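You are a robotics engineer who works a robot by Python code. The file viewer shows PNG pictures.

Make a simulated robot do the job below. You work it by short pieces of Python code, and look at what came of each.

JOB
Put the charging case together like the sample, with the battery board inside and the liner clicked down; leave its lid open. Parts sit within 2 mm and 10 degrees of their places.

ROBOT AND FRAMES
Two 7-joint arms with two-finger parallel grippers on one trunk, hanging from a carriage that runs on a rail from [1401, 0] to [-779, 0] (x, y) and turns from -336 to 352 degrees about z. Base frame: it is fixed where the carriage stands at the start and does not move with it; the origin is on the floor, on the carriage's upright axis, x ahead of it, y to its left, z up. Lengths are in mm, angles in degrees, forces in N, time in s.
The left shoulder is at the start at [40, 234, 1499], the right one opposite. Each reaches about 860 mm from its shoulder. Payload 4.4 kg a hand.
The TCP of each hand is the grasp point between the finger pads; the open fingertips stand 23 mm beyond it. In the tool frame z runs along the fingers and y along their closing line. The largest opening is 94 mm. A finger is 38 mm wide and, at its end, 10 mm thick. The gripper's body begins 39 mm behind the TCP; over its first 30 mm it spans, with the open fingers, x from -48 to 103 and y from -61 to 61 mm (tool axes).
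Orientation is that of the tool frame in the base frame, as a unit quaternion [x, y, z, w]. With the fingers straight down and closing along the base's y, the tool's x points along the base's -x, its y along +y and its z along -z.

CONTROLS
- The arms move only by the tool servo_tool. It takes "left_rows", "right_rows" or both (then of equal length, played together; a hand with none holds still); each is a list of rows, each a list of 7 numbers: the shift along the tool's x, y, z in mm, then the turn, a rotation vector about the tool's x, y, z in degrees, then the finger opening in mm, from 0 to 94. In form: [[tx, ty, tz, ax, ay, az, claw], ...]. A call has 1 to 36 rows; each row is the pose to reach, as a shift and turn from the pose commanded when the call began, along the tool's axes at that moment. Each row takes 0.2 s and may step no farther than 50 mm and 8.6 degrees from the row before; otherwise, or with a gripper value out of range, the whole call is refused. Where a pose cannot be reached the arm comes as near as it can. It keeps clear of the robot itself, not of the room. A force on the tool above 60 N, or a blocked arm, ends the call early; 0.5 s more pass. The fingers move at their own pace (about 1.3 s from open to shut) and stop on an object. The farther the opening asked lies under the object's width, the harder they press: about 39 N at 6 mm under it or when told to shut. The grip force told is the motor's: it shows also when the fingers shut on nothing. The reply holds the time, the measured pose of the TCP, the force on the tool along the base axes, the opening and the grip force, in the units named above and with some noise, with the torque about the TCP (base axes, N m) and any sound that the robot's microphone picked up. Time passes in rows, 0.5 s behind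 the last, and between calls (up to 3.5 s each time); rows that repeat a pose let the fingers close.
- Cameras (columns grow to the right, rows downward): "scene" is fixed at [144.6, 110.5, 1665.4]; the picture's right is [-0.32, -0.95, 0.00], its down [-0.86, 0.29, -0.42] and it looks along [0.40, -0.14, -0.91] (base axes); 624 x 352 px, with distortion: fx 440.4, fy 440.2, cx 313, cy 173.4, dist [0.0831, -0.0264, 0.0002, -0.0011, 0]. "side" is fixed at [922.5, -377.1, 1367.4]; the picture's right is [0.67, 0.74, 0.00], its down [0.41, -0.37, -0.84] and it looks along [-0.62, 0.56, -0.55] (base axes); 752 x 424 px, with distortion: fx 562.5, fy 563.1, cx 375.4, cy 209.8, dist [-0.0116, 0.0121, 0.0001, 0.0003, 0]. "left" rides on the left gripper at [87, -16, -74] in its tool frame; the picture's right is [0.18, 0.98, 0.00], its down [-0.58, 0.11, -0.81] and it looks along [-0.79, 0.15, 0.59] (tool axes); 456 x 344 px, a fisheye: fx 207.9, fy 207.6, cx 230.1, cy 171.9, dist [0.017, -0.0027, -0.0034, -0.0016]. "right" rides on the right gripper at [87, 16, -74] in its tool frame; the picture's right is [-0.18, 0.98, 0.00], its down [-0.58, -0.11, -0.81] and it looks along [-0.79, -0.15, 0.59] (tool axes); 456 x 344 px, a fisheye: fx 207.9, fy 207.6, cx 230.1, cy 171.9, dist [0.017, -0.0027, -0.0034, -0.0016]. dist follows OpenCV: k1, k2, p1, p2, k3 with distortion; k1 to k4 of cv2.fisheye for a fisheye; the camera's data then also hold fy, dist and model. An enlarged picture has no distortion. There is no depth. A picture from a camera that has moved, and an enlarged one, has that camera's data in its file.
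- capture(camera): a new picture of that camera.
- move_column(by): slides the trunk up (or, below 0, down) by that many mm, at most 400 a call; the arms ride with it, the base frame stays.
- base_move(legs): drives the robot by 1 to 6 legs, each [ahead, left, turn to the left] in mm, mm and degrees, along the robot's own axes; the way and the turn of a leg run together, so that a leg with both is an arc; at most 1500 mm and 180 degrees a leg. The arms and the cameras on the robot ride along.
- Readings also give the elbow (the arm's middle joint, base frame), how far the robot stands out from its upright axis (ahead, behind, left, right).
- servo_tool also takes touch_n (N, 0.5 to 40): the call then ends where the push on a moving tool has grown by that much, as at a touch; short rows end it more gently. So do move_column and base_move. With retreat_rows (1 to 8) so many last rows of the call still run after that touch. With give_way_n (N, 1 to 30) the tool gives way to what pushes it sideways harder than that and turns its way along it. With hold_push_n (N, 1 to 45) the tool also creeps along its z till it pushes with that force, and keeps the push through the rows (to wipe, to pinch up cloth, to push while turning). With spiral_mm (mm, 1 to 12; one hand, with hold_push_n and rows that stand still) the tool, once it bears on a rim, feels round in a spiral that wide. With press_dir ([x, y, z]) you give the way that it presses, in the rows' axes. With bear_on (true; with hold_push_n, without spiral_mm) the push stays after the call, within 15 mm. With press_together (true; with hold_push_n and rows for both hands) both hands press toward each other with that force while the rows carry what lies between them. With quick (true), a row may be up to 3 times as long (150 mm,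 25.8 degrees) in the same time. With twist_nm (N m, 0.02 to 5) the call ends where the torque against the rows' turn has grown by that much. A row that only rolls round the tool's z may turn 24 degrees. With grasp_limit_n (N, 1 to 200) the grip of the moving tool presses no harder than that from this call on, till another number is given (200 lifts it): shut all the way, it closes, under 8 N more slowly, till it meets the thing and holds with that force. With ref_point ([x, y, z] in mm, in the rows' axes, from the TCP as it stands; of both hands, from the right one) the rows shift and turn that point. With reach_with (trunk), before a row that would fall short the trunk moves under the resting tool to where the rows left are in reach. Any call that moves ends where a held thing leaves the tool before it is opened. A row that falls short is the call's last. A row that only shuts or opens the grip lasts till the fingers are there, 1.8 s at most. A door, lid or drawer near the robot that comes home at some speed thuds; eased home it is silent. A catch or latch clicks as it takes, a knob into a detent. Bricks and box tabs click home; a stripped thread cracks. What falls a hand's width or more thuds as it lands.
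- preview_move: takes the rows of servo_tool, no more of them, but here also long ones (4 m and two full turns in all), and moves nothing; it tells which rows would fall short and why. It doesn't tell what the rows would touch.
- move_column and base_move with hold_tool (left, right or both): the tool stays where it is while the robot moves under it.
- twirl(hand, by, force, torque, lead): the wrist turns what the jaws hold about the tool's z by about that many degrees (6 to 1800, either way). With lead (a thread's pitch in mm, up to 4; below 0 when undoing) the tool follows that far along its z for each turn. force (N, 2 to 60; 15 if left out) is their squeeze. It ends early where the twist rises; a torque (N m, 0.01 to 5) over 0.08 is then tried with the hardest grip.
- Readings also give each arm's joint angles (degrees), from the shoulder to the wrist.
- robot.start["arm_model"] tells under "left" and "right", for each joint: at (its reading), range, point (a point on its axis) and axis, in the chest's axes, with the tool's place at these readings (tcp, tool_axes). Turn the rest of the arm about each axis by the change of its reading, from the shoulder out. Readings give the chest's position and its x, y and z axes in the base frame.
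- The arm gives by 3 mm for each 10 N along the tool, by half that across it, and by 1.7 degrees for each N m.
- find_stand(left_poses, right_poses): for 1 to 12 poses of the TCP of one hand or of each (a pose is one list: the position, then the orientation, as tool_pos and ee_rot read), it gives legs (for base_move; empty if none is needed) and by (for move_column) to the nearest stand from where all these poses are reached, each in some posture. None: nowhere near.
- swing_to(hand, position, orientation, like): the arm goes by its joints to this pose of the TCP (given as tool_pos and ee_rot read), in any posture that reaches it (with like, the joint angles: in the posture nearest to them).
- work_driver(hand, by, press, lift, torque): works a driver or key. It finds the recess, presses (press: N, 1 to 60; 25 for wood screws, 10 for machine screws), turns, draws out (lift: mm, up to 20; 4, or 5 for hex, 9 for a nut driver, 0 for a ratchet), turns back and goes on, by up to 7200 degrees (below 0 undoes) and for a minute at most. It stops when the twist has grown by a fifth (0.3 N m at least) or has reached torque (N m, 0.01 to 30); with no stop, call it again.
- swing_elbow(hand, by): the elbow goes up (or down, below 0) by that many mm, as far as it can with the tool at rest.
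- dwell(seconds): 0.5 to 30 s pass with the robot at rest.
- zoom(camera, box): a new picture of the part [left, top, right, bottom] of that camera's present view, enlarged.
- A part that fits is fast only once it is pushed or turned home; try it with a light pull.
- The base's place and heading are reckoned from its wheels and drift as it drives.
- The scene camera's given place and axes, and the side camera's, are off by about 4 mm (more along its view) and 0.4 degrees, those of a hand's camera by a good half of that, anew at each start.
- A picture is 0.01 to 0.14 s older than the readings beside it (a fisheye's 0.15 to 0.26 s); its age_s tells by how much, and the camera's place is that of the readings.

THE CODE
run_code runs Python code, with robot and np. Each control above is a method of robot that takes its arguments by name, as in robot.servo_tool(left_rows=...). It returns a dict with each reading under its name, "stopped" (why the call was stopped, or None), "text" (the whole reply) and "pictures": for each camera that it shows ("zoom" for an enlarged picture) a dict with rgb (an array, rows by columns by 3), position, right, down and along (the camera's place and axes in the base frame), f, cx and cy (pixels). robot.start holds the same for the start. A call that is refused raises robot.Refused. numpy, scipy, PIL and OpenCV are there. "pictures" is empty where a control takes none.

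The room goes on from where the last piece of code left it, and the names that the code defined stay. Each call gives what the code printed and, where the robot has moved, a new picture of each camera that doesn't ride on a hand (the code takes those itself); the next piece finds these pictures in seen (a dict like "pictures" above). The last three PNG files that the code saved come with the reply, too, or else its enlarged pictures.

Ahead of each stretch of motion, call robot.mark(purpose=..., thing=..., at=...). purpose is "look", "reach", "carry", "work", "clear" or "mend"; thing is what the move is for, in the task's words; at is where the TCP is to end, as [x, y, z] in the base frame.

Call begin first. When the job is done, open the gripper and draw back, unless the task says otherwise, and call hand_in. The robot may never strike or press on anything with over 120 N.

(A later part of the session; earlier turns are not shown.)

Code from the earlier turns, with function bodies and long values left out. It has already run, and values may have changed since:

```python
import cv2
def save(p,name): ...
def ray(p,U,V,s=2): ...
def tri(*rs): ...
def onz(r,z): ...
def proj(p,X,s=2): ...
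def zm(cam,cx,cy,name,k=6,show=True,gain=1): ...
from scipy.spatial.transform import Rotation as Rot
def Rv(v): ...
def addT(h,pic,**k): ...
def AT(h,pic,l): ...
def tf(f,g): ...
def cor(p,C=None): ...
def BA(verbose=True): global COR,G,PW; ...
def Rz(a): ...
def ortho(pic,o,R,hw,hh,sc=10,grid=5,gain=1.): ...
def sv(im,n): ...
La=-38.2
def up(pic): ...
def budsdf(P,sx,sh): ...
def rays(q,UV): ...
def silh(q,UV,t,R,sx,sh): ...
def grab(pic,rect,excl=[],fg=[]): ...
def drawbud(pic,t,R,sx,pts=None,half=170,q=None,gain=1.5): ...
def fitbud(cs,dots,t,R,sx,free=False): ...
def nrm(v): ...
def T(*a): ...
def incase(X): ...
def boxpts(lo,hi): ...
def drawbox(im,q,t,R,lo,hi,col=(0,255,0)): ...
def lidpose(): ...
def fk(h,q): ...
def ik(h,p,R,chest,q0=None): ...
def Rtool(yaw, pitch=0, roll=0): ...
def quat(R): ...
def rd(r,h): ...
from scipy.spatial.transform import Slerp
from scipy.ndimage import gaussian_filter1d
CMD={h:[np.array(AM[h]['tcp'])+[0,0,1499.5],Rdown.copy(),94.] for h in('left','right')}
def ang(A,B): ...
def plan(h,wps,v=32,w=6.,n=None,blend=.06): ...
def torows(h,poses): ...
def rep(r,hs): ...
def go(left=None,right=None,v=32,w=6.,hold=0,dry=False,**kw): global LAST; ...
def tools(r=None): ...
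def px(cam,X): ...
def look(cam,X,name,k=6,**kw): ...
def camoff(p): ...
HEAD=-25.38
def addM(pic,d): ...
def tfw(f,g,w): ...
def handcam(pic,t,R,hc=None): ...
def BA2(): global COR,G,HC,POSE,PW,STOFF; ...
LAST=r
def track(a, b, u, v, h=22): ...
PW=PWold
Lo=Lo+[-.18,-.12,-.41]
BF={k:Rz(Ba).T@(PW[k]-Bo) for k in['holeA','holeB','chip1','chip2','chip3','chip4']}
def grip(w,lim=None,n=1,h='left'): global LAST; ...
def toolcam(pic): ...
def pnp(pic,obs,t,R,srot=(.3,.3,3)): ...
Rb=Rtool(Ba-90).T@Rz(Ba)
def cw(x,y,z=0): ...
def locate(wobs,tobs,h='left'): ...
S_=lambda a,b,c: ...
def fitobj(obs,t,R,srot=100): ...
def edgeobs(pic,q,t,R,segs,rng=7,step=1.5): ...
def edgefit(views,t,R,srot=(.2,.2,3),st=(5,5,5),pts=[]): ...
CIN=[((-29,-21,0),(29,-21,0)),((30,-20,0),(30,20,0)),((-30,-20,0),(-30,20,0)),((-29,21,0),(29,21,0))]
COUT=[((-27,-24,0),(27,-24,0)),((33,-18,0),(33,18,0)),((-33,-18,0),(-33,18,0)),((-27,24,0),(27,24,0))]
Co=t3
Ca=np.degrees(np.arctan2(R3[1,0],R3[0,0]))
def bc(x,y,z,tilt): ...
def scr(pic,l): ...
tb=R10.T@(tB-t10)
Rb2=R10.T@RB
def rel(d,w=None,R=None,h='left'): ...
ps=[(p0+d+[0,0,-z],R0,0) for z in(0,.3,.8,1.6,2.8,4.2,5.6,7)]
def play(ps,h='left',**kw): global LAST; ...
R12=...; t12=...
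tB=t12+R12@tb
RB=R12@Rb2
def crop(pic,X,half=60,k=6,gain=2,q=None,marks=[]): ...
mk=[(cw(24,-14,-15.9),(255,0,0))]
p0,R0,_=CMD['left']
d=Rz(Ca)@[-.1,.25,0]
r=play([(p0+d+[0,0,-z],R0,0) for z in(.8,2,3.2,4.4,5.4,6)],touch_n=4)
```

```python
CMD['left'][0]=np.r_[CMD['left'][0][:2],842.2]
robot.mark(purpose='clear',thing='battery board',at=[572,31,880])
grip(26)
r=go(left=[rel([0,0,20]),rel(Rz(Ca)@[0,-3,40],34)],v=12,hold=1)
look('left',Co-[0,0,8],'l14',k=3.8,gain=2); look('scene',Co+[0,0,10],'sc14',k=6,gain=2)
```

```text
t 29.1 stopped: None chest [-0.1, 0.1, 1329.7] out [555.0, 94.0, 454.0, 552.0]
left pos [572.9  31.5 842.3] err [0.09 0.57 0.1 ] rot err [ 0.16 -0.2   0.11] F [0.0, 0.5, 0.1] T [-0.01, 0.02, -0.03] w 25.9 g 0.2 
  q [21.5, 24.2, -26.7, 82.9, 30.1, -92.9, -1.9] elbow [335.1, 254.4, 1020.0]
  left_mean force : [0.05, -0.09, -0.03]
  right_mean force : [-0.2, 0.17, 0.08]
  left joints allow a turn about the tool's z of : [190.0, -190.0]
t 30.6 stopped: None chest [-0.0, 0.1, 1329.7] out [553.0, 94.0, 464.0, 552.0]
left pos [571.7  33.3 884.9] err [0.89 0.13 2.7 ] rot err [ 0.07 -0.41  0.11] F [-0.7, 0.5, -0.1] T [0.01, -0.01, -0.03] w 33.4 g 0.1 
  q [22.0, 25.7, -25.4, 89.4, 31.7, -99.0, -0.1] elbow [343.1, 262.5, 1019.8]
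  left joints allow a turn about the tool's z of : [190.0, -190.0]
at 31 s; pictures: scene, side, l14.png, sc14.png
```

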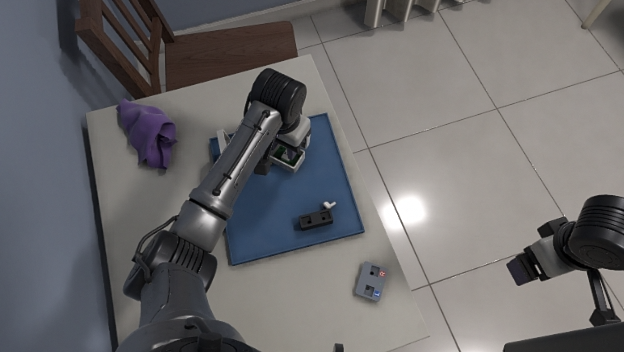

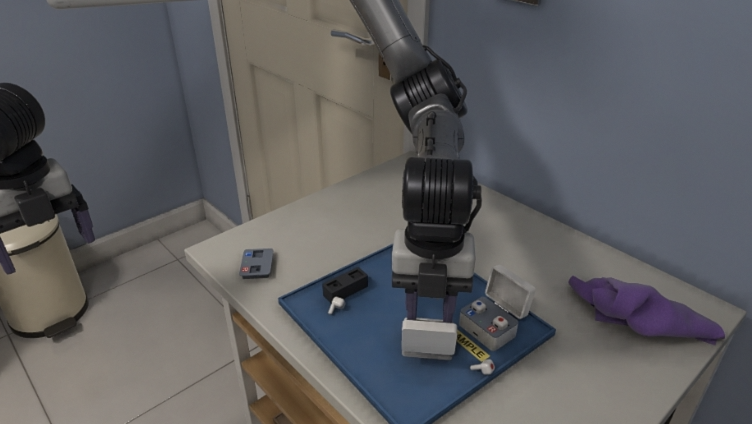

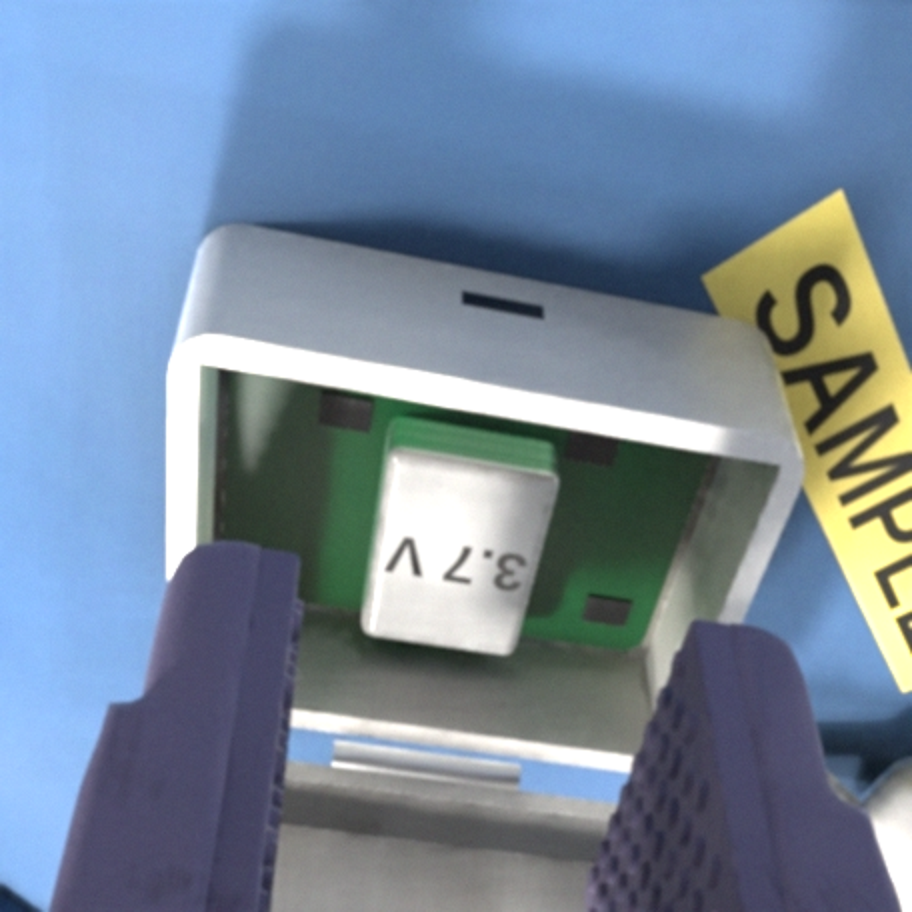

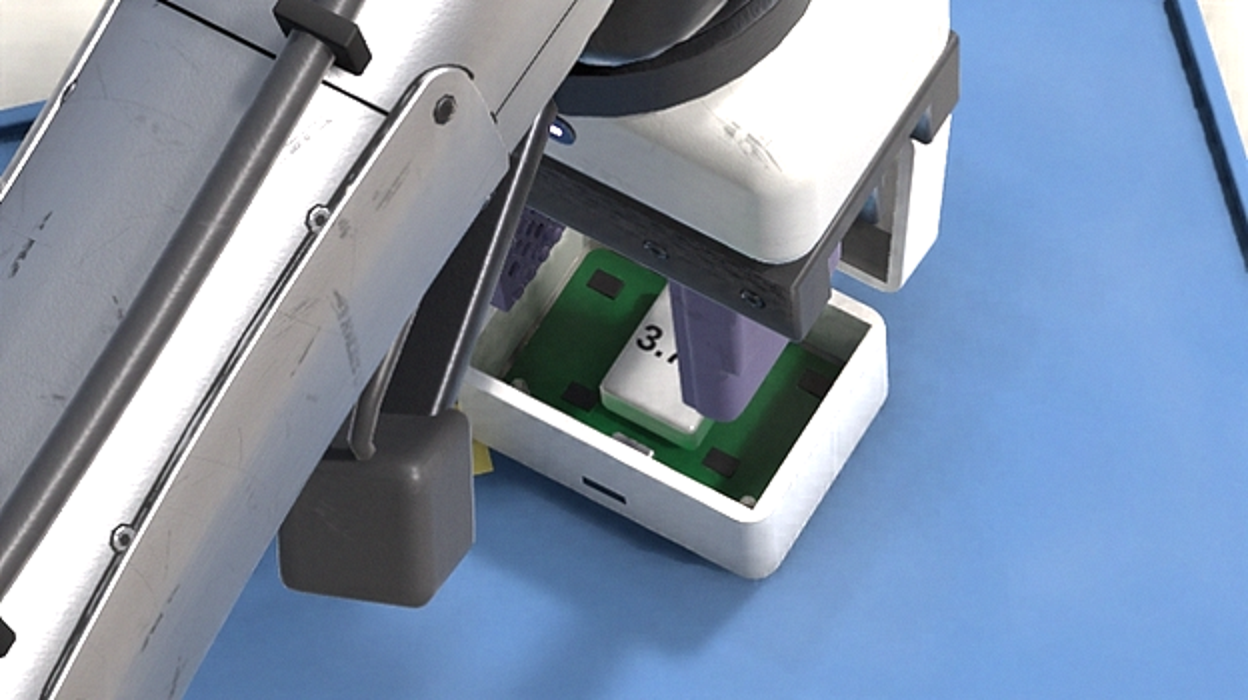

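```python
qs=cor('sc14')
t3,R3=edgefit([('sc14',qs,[((-25,-21,0),(29,-21,0)),((-25,-24,0),(27,-24,0)),CIN[1],COUT[1],((23,21,0),(29,21,0))])],Co,Rz(Ca),srot=(.01,.01,3),st=(5,5,.01)); print(incase(t3))
Co=t3; Ca=np.degrees(np.arctan2(R3[1,0],R3[0,0]))
t14,R14=locate([('l14',cw(30,-21),(200,365)),('l14',cw(-30,-21),(779,464)),('l14',PW['lab3'],(841,189))],[('sc14',S_(1,-1,1),(752,298)),('sc14',S_(1,-1,2),(655,249))])
q=handcam('l14',t14,R14)
tB,RB=fitobj([(q,BF['chip3'],(346,412)),(q,BF['chip1'],(607,610)),(qs,BF['chip1'],(605,283)),(qs,BF['chip3'],(721,461)),(qs,BF['chip4'],(581,395))],cw(0,0,-19),Rz(Ca))
print('board',incase(tB),np.degrees(Rot.from_matrix(Rz(Ca).T@RB).as_rotvec()))
def plan(h,wps,v=32,w=6.,n=None,blend=.06):
    p0,R0,w0=CMD[h]; W=[(p0,R0,w0)]+[(np.array(a,float),b,c) for a,b,c in wps]
    L=[max(np.linalg.norm(b[0]-a[0])/v,ang(a[1],b[1])/w,.05) for a,b in zip(W,W[1:])]; S=np.r_[0,np.cumsum(L)]
    prof=lambda n: np.minimum(1,np.minimum((np.arange(n)+.8)/2.,((n-np.arange(n)-.2)/4.5)**1.6))
    if n is None:
        n=2
        while prof(n).sum()<S[-1]: n+=1
    s=np.linspace(0,S[-1],401); P=np.stack([np.interp(s,S,[a[0][i] for a in W]) for i in range(3)],1)
    if len(W)>2 and blend:
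        E=np.r_[2*P[0]-P[:0:-1],P,2*P[-1]-P[-2::-1]]; P=gaussian_filter1d(E,400*min(blend,.5/S[-1]),axis=0)[400:801]
    sp=prof(n); u=np.cumsum(sp)/sp.sum()*S[-1]; u[-1]=S[-1]
    sl=Slerp(S,Rot.from_matrix([a[1] for a in W])); out=[]
    for x in u: out.append((np.array([np.interp(x,s,P[:,i]) for i in range(3)]),sl(min(x,S[-1])).as_matrix(),float(np.interp(x,S,[a[2] for a in W]))))
    return out
RL=Rtool(La-90)
wp=[([535,45,895],Rtool(142),45),([Lo[0]+12,Lo[1]+4,880],Rtool(227),78),([Lo[0],Lo[1],845],RL,78)]
go(left=wp,dry=True)
print(ik('left',Rz(-HEAD)@[Lo[0],Lo[1],828],Rz(-HEAD)@RL,np.array([0,0,1330]),[10,30,-50,115,30,-95,140]))
im=np.clip(up('sd_liner')*1.4,0,255).astype('uint8'); drawbox(im,cor('sd_liner'),Lo,Rz(La),[-33,-24,-2],[33,24,0]); drawbox(im,cor('sd_liner'),Lo,Rz(La),[-29.6,-20.6,-11],[29.6,20.6,-2],(255,0,0)); sv(cv2.resize(im[200:680,470:1030],None,fx=2,fy=2,interpolation=cv2.INTER_CUBIC),'a')
```

```text
edgefit n [124] med 0.014878089848482547 dx [ 0.45 -0.1  -0.   -0.   -0.    0.1 ]
[-0.27  0.37 -0.  ]
res [ 0.1 -4.3  0.1  0.1 -0.3  0.2  0.1  0.4 -0.1  0.6 -0.5  0.9 -1.1  0.4  4.4 -0.4]
tool [570.87  32.79 883.78] minus cmd [ 0.06 -0.38  1.58] rot [0.14 0.26 0.05]
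res [ 0.2  0.1  0.   0.3  0.2  0.5  0.4  0.1 -0.4  0.  -0.   0.   0. ]
board [  0.25  -0.68 -18.38] [-1.55  0.74  0.29]
PREVIEW 21 every row is in reach
(array([  8.3 ,  24.35, -60.03, 114.  ,  19.33, -96.3 , 140.57]), 0.0)
at 31 s; pictures: scene, side, a.png
```

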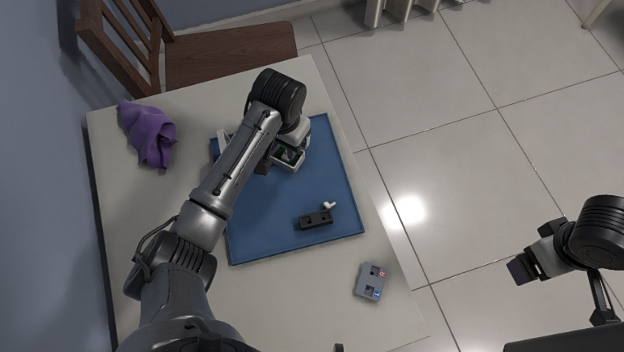

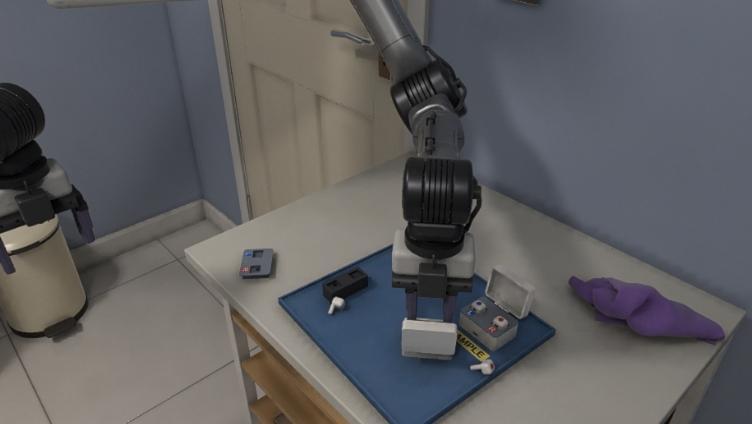

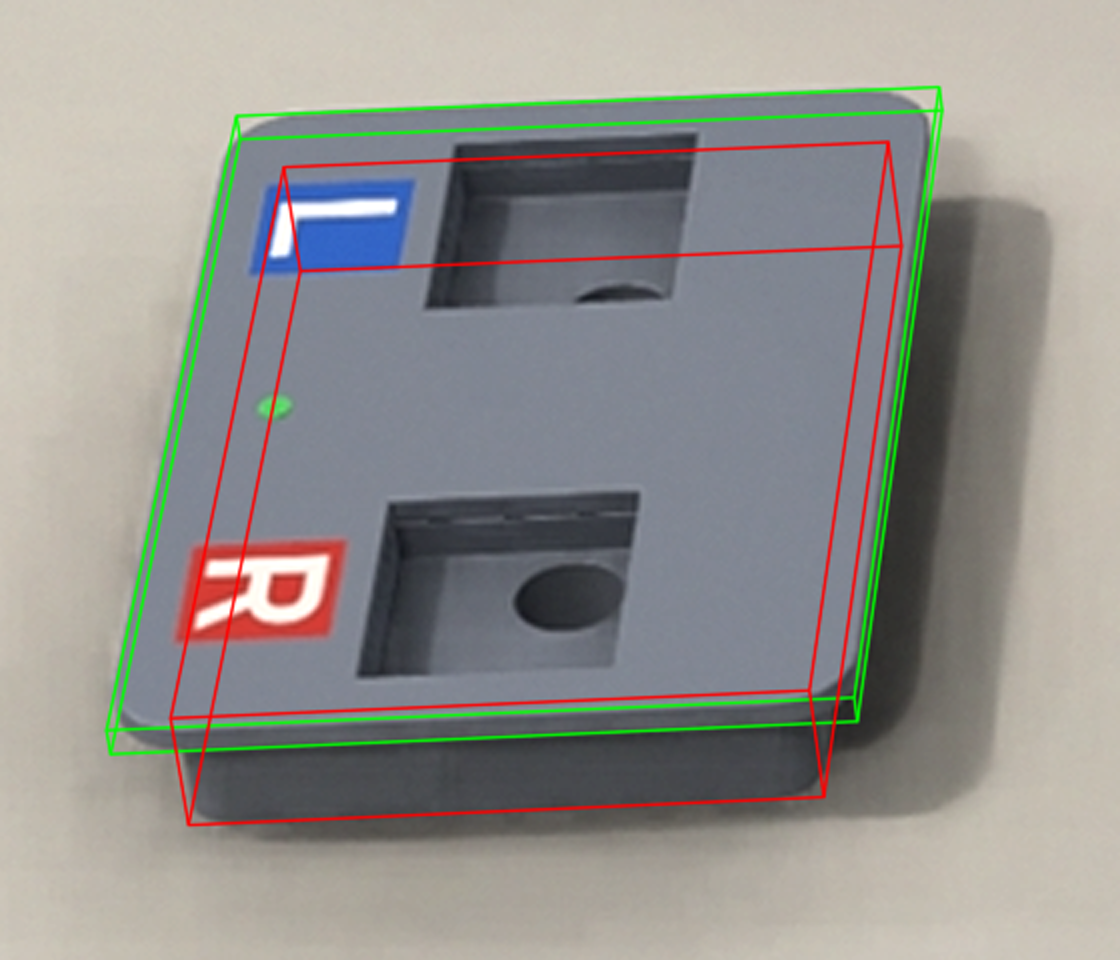

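```python
robot.mark(purpose='reach',thing='liner',at=[float(Lo[0]),float(Lo[1]),827.4])
r=go(left=wp,hold=1)
look('left',Lo,'l15',k=2.8,gain=1.2); look('side',Lo+[0,0,40],'sd15',k=5,gain=1.5); look('scene',Lo+[0,0,30],'sc15',k=5,gain=1.6)
```

```text
t 35.1 stopped: None chest [-0.1, 0.0, 1329.9] out [352.0, 117.0, 299.0, 552.0]
left pos [268.8 -42.3 845.7] err [-0.69  0.88  0.7 ] rot err [ 0.2  -0.16  0.15] F [0.2, 0.8, 0.1] T [0.02, 0.02, -0.01] w 77.3 g 0.0 
  q [-18.2, -7.6, -21.9, 117.1, -14.1, -102.2, 93.2] elbow [28.9, 176.1, 970.6]
  left joints allow a turn about the tool's z of : [360.0, 0.0]
at 35 s; pictures: scene, side, l15.png, sd15.png, sc15.png
```

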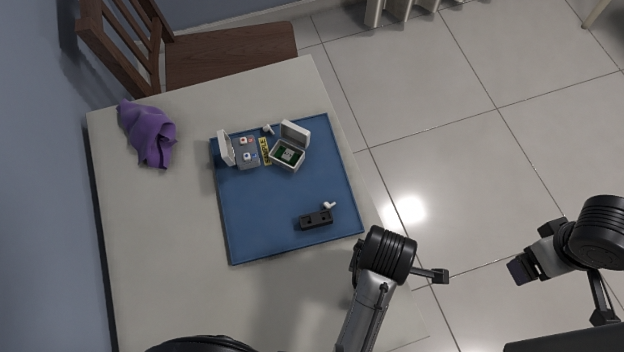

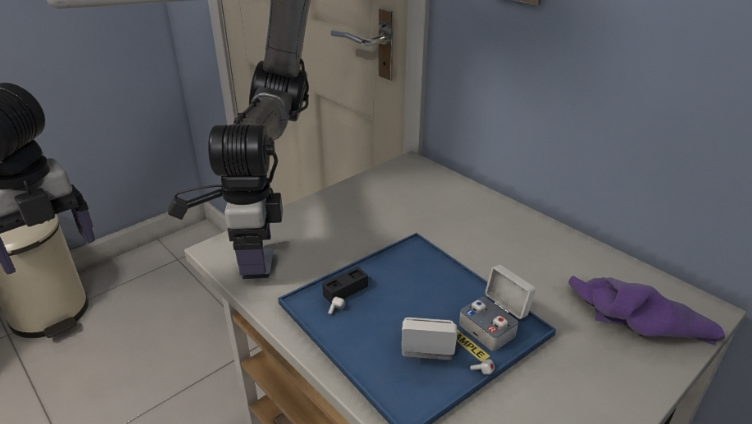

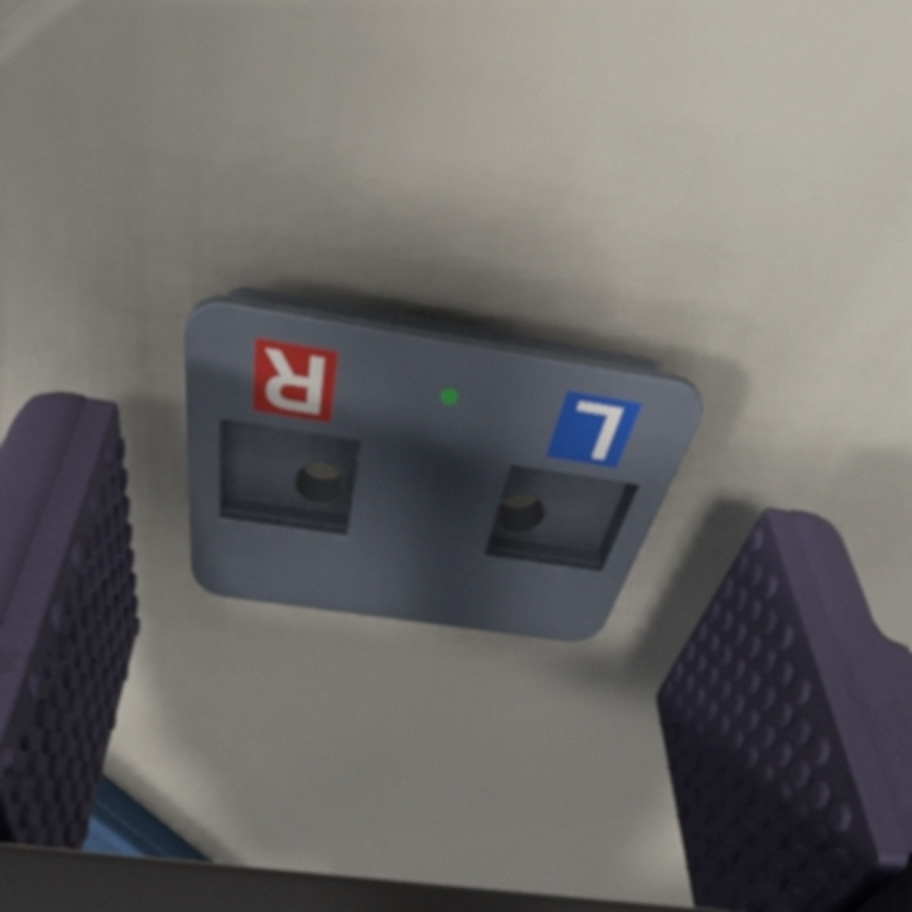

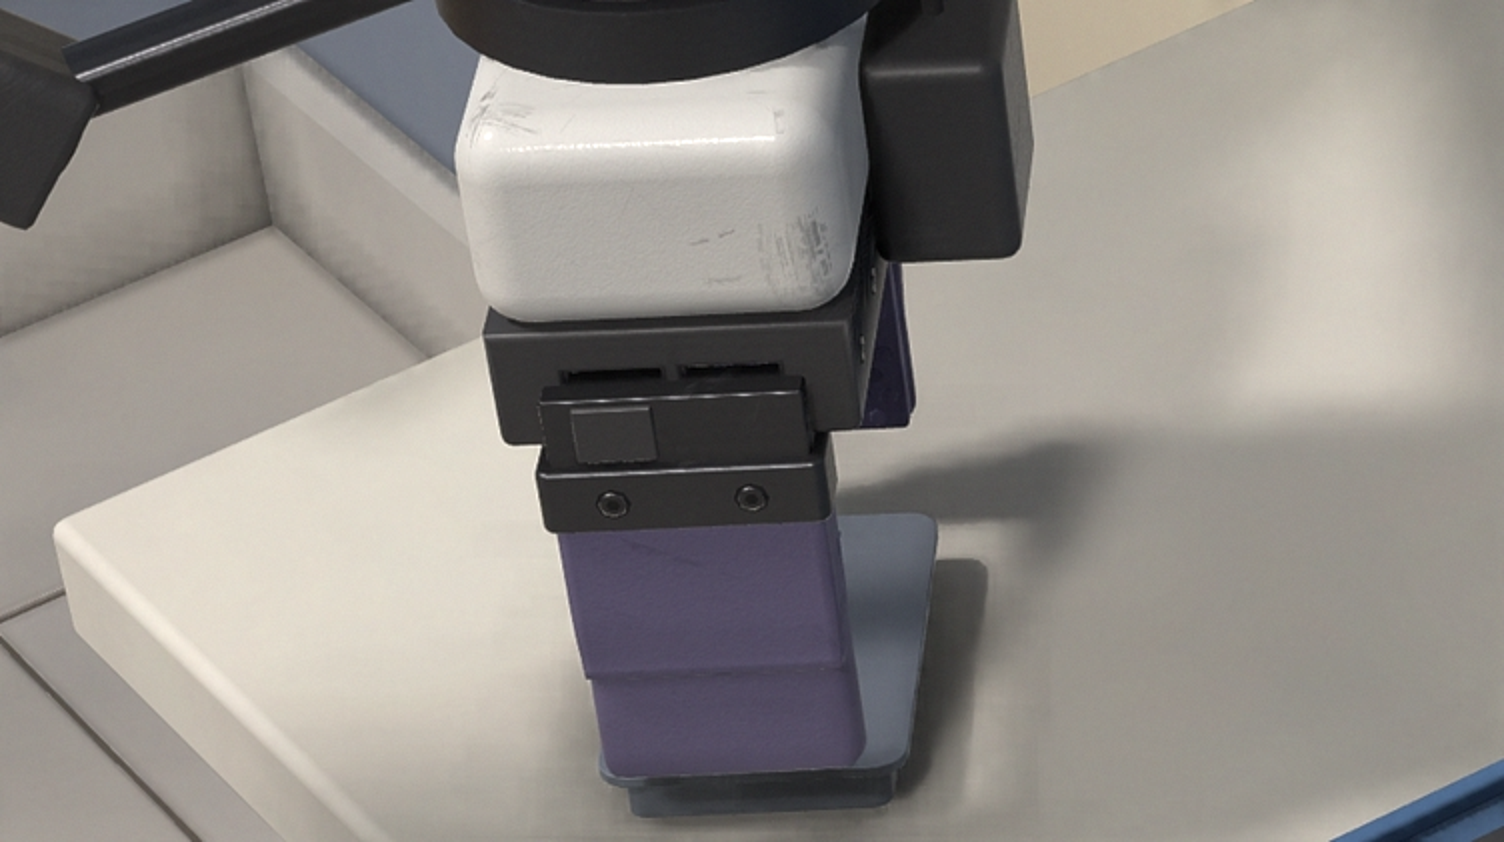

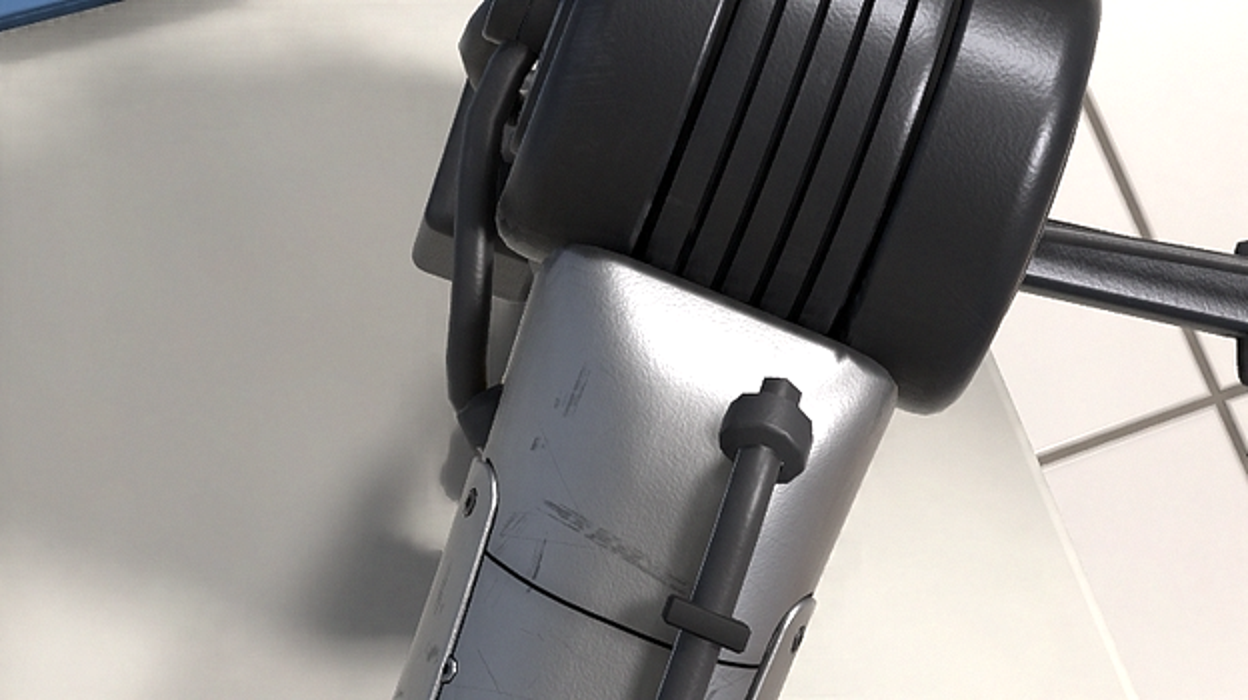

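```python
t15,R15=locate([('l15',PW[k],uv) for k,uv in dict(led_l=(449,397),lR1=(220,517),lR2=(220,419),lR3=(360,440),lR4=(348,534),lL1=(485,553),lL2=(511,465),lL3=(638,485),lL4=(602,570)).items()],[('sd15',('f',1,-1),(612,504)),('sd15',('f',-1,-1),(751,497))])
look('scene',Co+[20,20,0],'sc15b',k=6,gain=1.5)
e=t15-CMD['left'][0]
assert np.linalg.norm(e)<3
r=go(left=[(np.array([Lo[0],Lo[1],827.4])-.5*e*[1,1,0],RL,74)],v=8)
grip(0,18,2)
look('left',Lo,'l16',k=2.8,gain=1.2); look('side',Lo+[0,0,30],'sd16',k=5,gain=1.5)
```

```text
res [ 0.5 -0.1  0.8  0.7  0.8  0.4  0.3  0.2 -0.3 -0.4 -1.2  0.9 -0.2 -0.2  0.  -0.4 -1.3  0.4  0.2 -0.1  0.7 -0.4  1.2  1.5  1.   4.5 -0.3 -1.1]
tool [269.68 -42.27 846.72] minus cmd [0.19 0.91 1.72] rot [ 0.88 -0.2  -0.01]
t 36.9 stopped: None chest [-0.2, 0.2, 1329.9] out [352.0, 117.0, 299.0, 552.0]
left pos [270.  -43.1 826.1] err [ 0.61  0.54 -1.3 ] rot err [ 0.2  -0.16  0.15] F [-0.9, -0.4, 0.6] T [0.05, 0.0, 0.03] w 74.4 g 0.0 
  q [-18.4, -7.5, -21.4, 114.0, -13.8, -98.9, 93.5] elbow [28.1, 177.8, 969.9]
  left joints allow a turn about the tool's z of : [360.0, 0.0]
t 38.1 stopped: None chest [-0.1, 0.1, 1329.9] out [352.0, 116.0, 299.0, 552.0]
left pos [269.1 -44.6 826.9] err [-0.29 -0.96 -0.5 ] rot err [ 0.2  -0.16  0.15] F [-0.6, -0.5, 0.3] T [-0.02, -0.03, 0.0] w 65.0 g 18.9 
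  q [-18.4, -7.6, -21.4, 113.9, -13.9, -99.0, 93.5] elbow [30.0, 177.5, 971.5]
  left_mean force : [0.15, 0.13, 0.26]
  right_mean force : [-0.2, 0.0, -0.01]
  left joints allow a turn about the tool's z of : [360.0, 0.0]
at 38 s; pictures: scene, side, sc15b.png, l16.png, sd16.png
```

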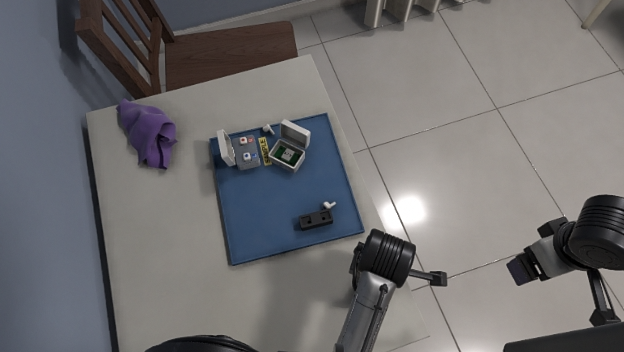

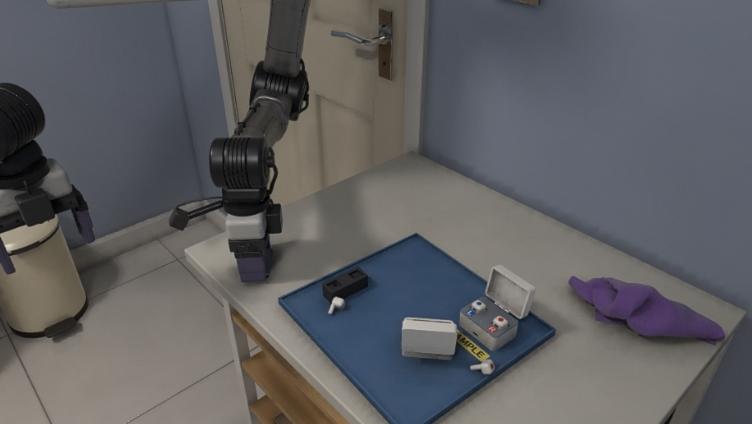

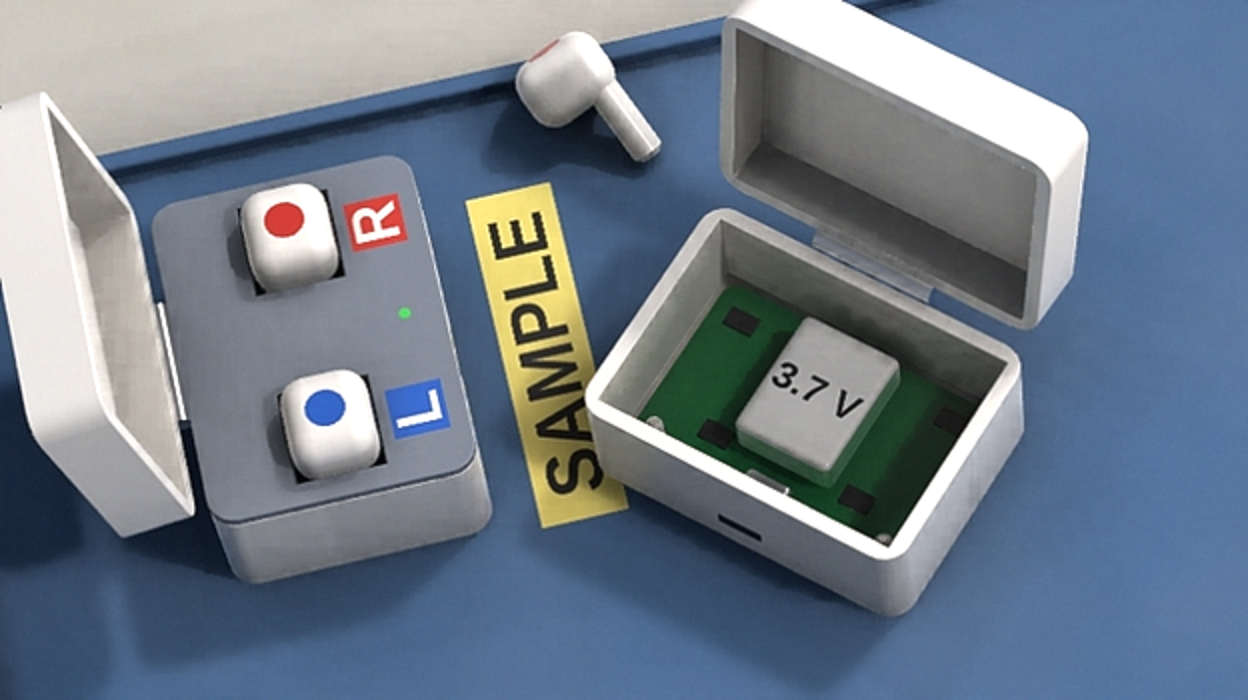

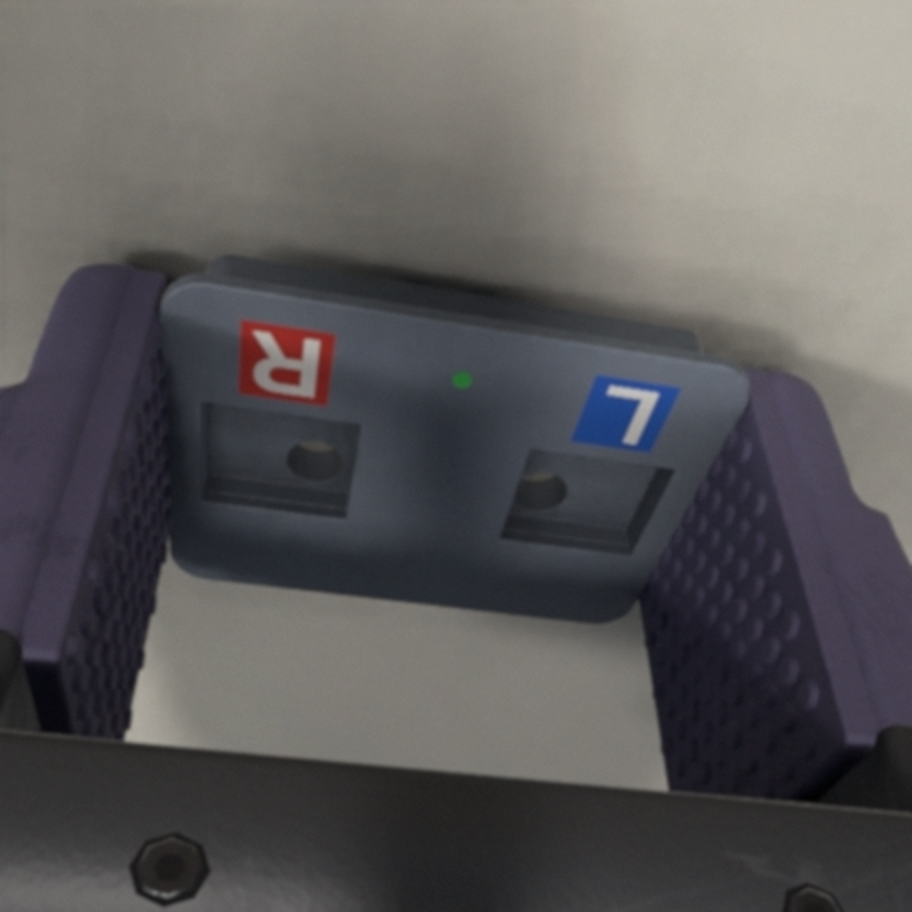

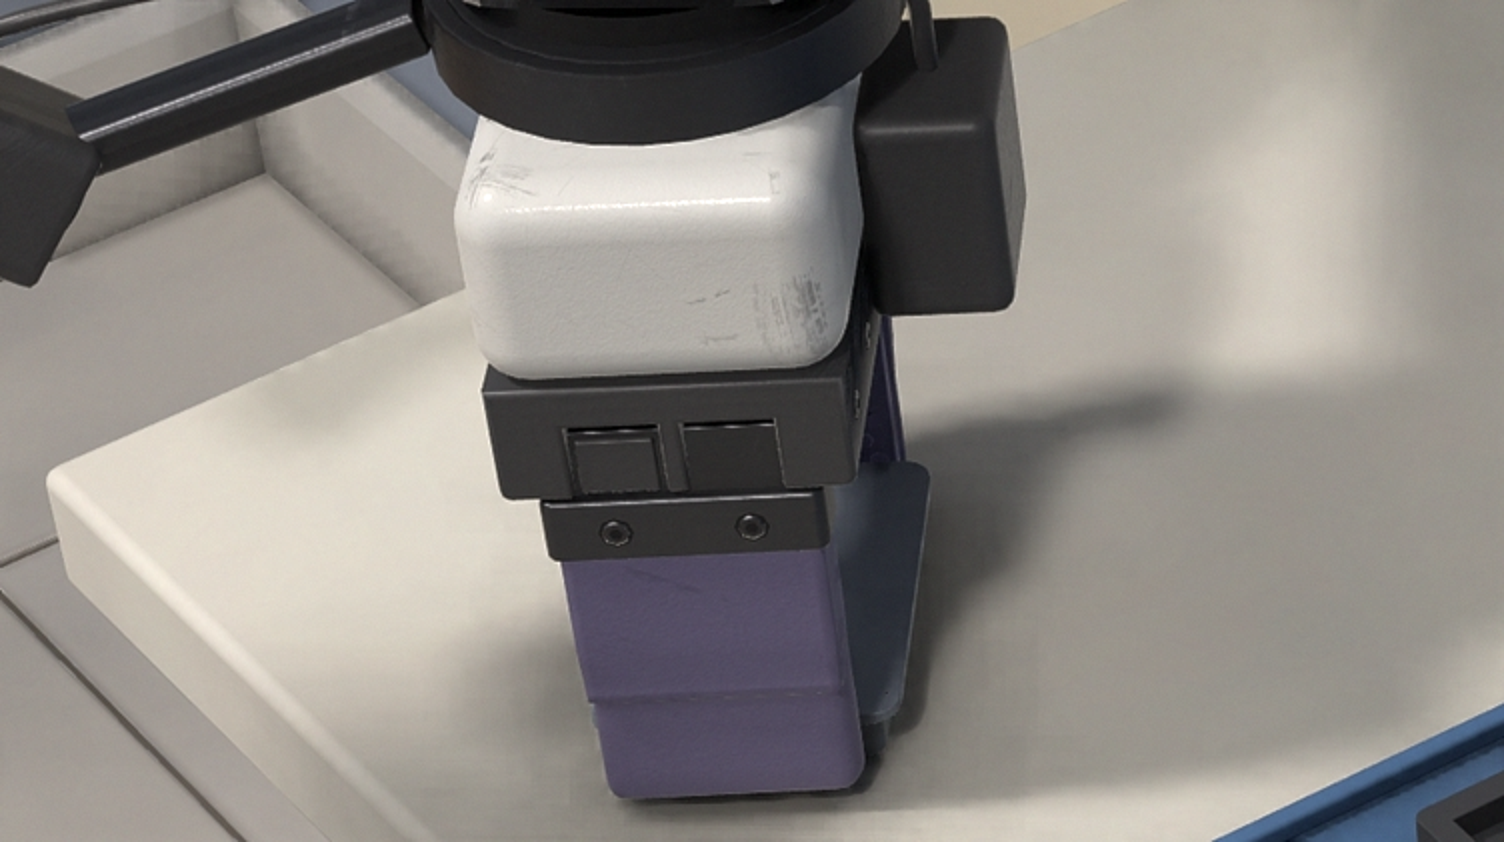

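```python
LF={k:(Rz(La).T@(PW[k]-Lo)) for k in ['led_l','lR1','lR2','lR3','lR4','lL1','lL2','lL3','lL4']}; print(LF)
a,b,c=10.3,28.7,8.2
LF.update(led_l=(0,-17,.3),lR1=(b,c,0),lR2=(b,-c,0),lR3=(a,-c,0),lR4=(a,c,0),lL1=(-a,c,0),lL2=(-a,-c,0),lL3=(-b,-c,0),lL4=(-b,c,0))
tl,Rl=pnp('l16',[(LF[k],uv) for k,uv in dict(led_l=(462,381),lR1=(202,500),lR2=(202,401),lR3=(361,424),lR4=(346,518),lL1=(499,538),lL2=(531,448),lL3=(675,469),lL4=(632,554)).items()],np.array([0,0,16.]),Rb,srot=(.5,.5,1)); print(tl)
t3,R3=edgefit([('sc15b',cor('sc15b'),CIN+COUT)],Co,Rz(Ca),srot=(.01,.01,3),st=(5,5,.01)); print(incase(t3)); Co=t3; Ca=np.degrees(np.arctan2(R3[1,0],R3[0,0]))
RC=Rtool(Ca-90)
def linerat(x,y,z): return cw(x,y,z)-RC@tl
robot.mark(purpose='carry',thing='liner',at=[float(v) for v in linerat(0,0,7.5)])
p=CMD['left'][0]
wp=[(p+[3,2,25],Rtool(La-90-3),0),([340,-15,885],Rtool(205),0),(linerat(8,-22,34),Rtool(Ca-90+3),0),(linerat(0,-3,25),RC,0),(linerat(0,-1,17),RC,0)]
r=go(left=wp,v=28,hold=2)
look('left',Co+[0,0,8],'l17',k=2.8,gain=1.3); look('side',Co+[0,0,55],'sd17',k=4,gain=1.5); look('scene',Co+[0,0,20],'sc17',k=6,gain=1.5)
```

```text
{'led_l': array([  0.14, -17.17,   0.31]), 'lR1': array([28.65,  8.2 ,  0.05]), 'lR2': array([28.77, -8.31,  0.09]), 'lR3': array([10.51, -8.4 , -0.06]), 'lR4': array([10.35,  7.97, -0.25]), 'lL1': array([-10.15,   8.  ,   0.09]), 'lL2': array([-10.18,  -8.39,   0.1 ]), 'lL3': array([-28.5 ,  -8.48,   0.11]), 'lL4': array([-28.58,   7.99,   0.04])}
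res [ 0.03 -1.12  0.52  0.08 -0.18  0.29  0.08  0.   -0.07  0.34  0.33  0.02 -0.07  0.12  0.39 -0.25 -1.1   0.67 -0.07  1.02 -0.15] drot [-0.03  0.51 -0.15]
[-0.88  0.12 16.27]
edgefit n [248] med 0.23837484643078583 dx [ 0.08  0.02 -0.   -0.   -0.    0.05]
[-0.07  0.03 -0.  ]
t 42.8 stopped: None chest [-0.1, 0.1, 1330.0] out [552.0, 94.0, 461.0, 552.0]
left pos [570.1  33.8 867.3] err [-1.46  1.07  2.19] rot err [ 0.07 -0.41  0.21] F [-0.1, 0.5, -0.5] T [0.0, -0.01, -0.01] w 65.0 g 18.8 
  q [21.5, 25.3, -26.0, 87.1, 31.1, -96.1, -0.6] elbow [341.2, 262.9, 1019.6]
  left_mean force : [-0.19, -0.04, 0.04]
  right_mean force : [-0.02, 0.12, 0.27]
  left joints allow a turn about the tool's z of : [190.0, -190.0]
at 43 s; pictures: scene, side, l17.png, sd17.png, sc17.png
```

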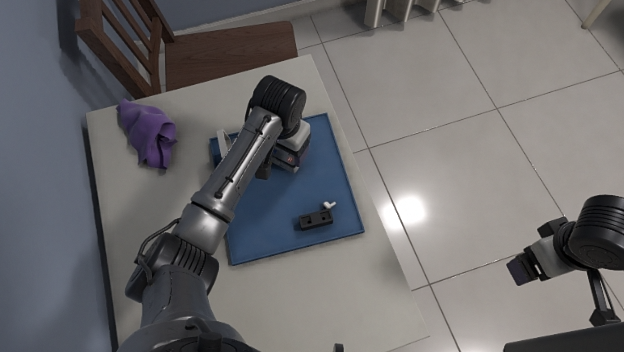

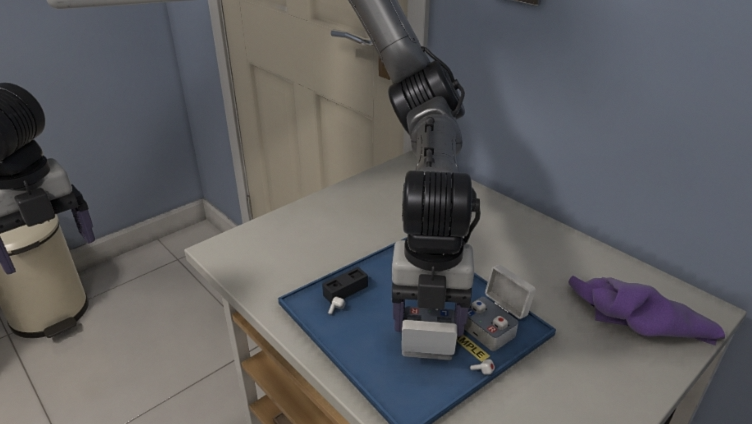

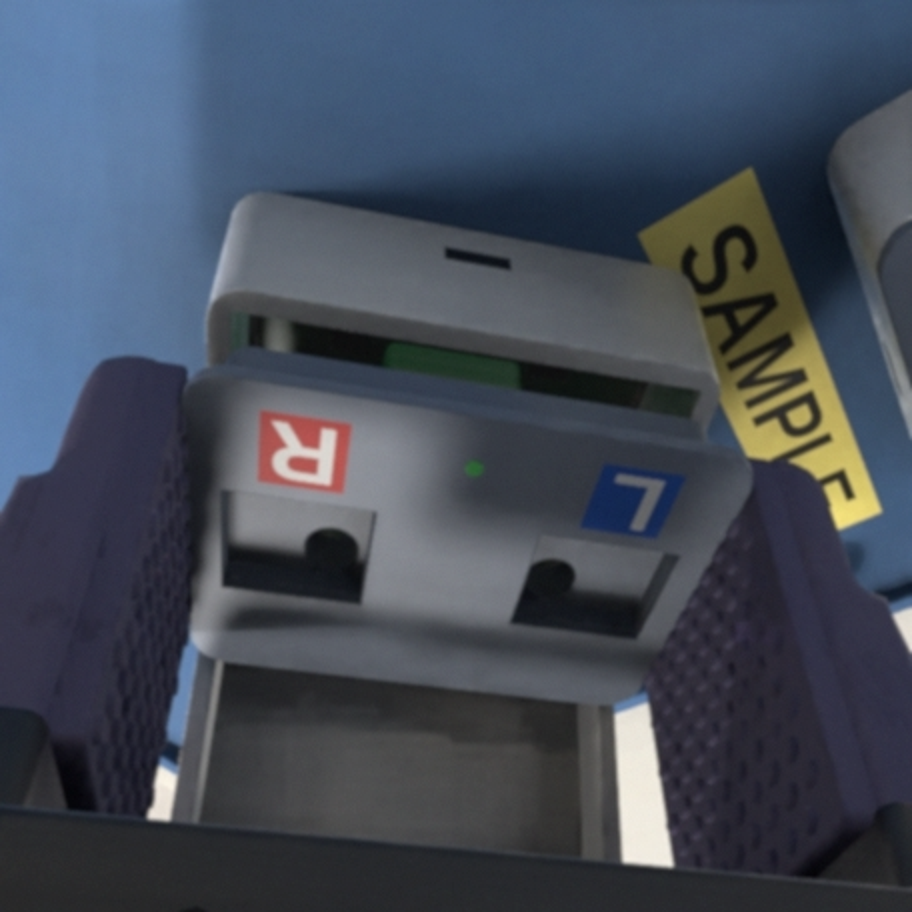

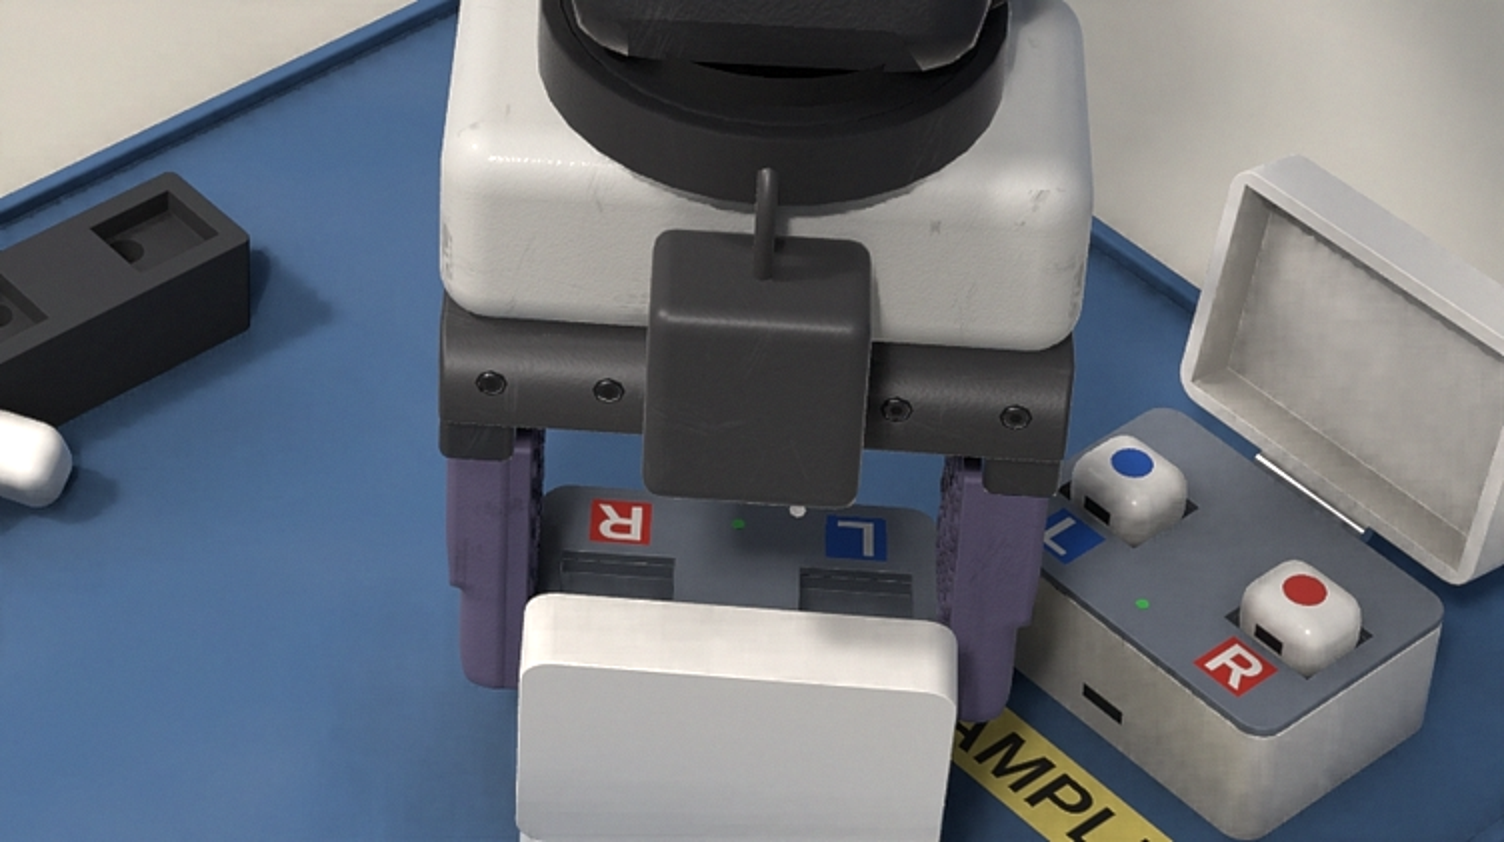

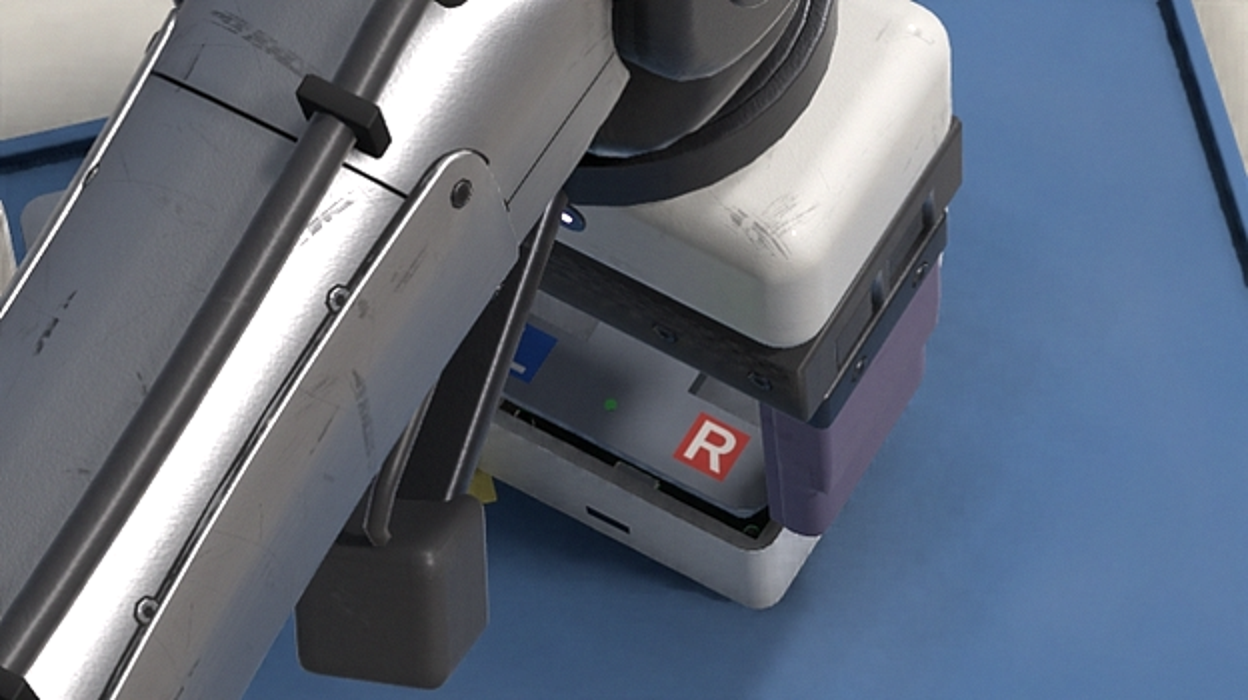

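```python
t17,R17=locate([('l17',cw(30,-21),(231,310)),('l17',cw(-30,-21),(701,391)),('l17',PW['lab3'],(751,167)),('l17',PW['lab1'],(882,513))],
 scr('sd17',[(491,382),(608,390),(896,410),(1015,417)])+[('sc17',S_(1,-1,1),(759,380)),('sc17',S_(1,-1,2),(664,333))])
q=handcam('l17',t17,R17)
tL,RL_=fitobj([(q,LF[k],uv) for k,uv in dict(led_l=(475,469),lR1=(221,587),lR2=(221,489),lR3=(377,511),lR4=(361,604),lL1=(510,623),lL2=(541,535),lL3=(680,556),lL4=(638,639)).items()]+[(cor('sd17'),LF['led_l'],(738,524)),(cor('sc17'),LF['led_l'],(610,404))],cw(0,-2,18),Rz(Ca))
print('liner',incase(tL),np.degrees(Rot.from_matrix(Rz(Ca).T@RL_).as_rotvec()),'in tool',R17.T@(tL-t17))
print('cmd liner',incase(CMD['left'][0]+RC@tl))
```

```text
res [ 0.1  0.8  0.6  0.1  0.2 -0.2 -0.7 -0.4 -0.4  0.4  0.3  0.2  0.  -0.8  0.6 -0.1  0.5  0.3 -0.  -0.6  1.6  0.7 -0.6 -0.5  0.5 -0.9]
tool [571.3   33.08 866.69] minus cmd [-0.25  0.36  1.58] rot [-0.01 -0.34  0.08]
res [-0.7 -0.8  1.  -0.7  0.9  0.5 -0.7  0.6  0.   0.2 -0.2  0.2 -0.3  0.2  0.4 -0.8 -1.2  0.5  0.7 -0.7 -0.3 -0.1  0.   0.  -0. ]
liner [-0.07 -1.29 18.7 ] [ 0.47  0.12 -0.  ] in tool [-0.95  0.07 16.15]
cmd liner [ 0. -1. 17.]
at 43 s; pictures: none, as the robot has not moved
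```

```python
ps=[(linerat(0,y,z),RC,0) for y,z in[(-.3,16.5),(.1,15.8),(.15,15),(.15,14.2),(.15,13.4),(.15,12.6),(.15,11.8),(.15,10.8),(.15,9.6),(.15,8.5),(.15,7.8)]]
r=play(ps,touch_n=4.5); print(incase(rd(r,'left')[0]+RC@tl))
look('left',Co+[0,0,8],'l18',k=2.8,gain=1.3); look('scene',Co+[0,0,20],'sc18',k=6,gain=1.5)
```

```text
t 45.4 stopped: None chest [-0.2, 0.1, 1329.9] out [553.0, 94.0, 458.0, 552.0]
left pos [570.9  31.5 858.4] err [-1.42 -0.37  2.49] rot err [ 0.07 -0.41  0.21] F [-0.4, 0.8, -0.6] T [0.01, -0.01, -0.02] w 65.0 g 18.6 
  q [21.5, 24.9, -26.3, 85.5, 30.7, -94.8, -1.0] elbow [335.0, 258.4, 1018.4]
  left joints allow a turn about the tool's z of : [190.0, -200.0]
[ 1.31 -0.52 10.29]
at 45 s; pictures: scene, side, l18.png, sc18.png
```

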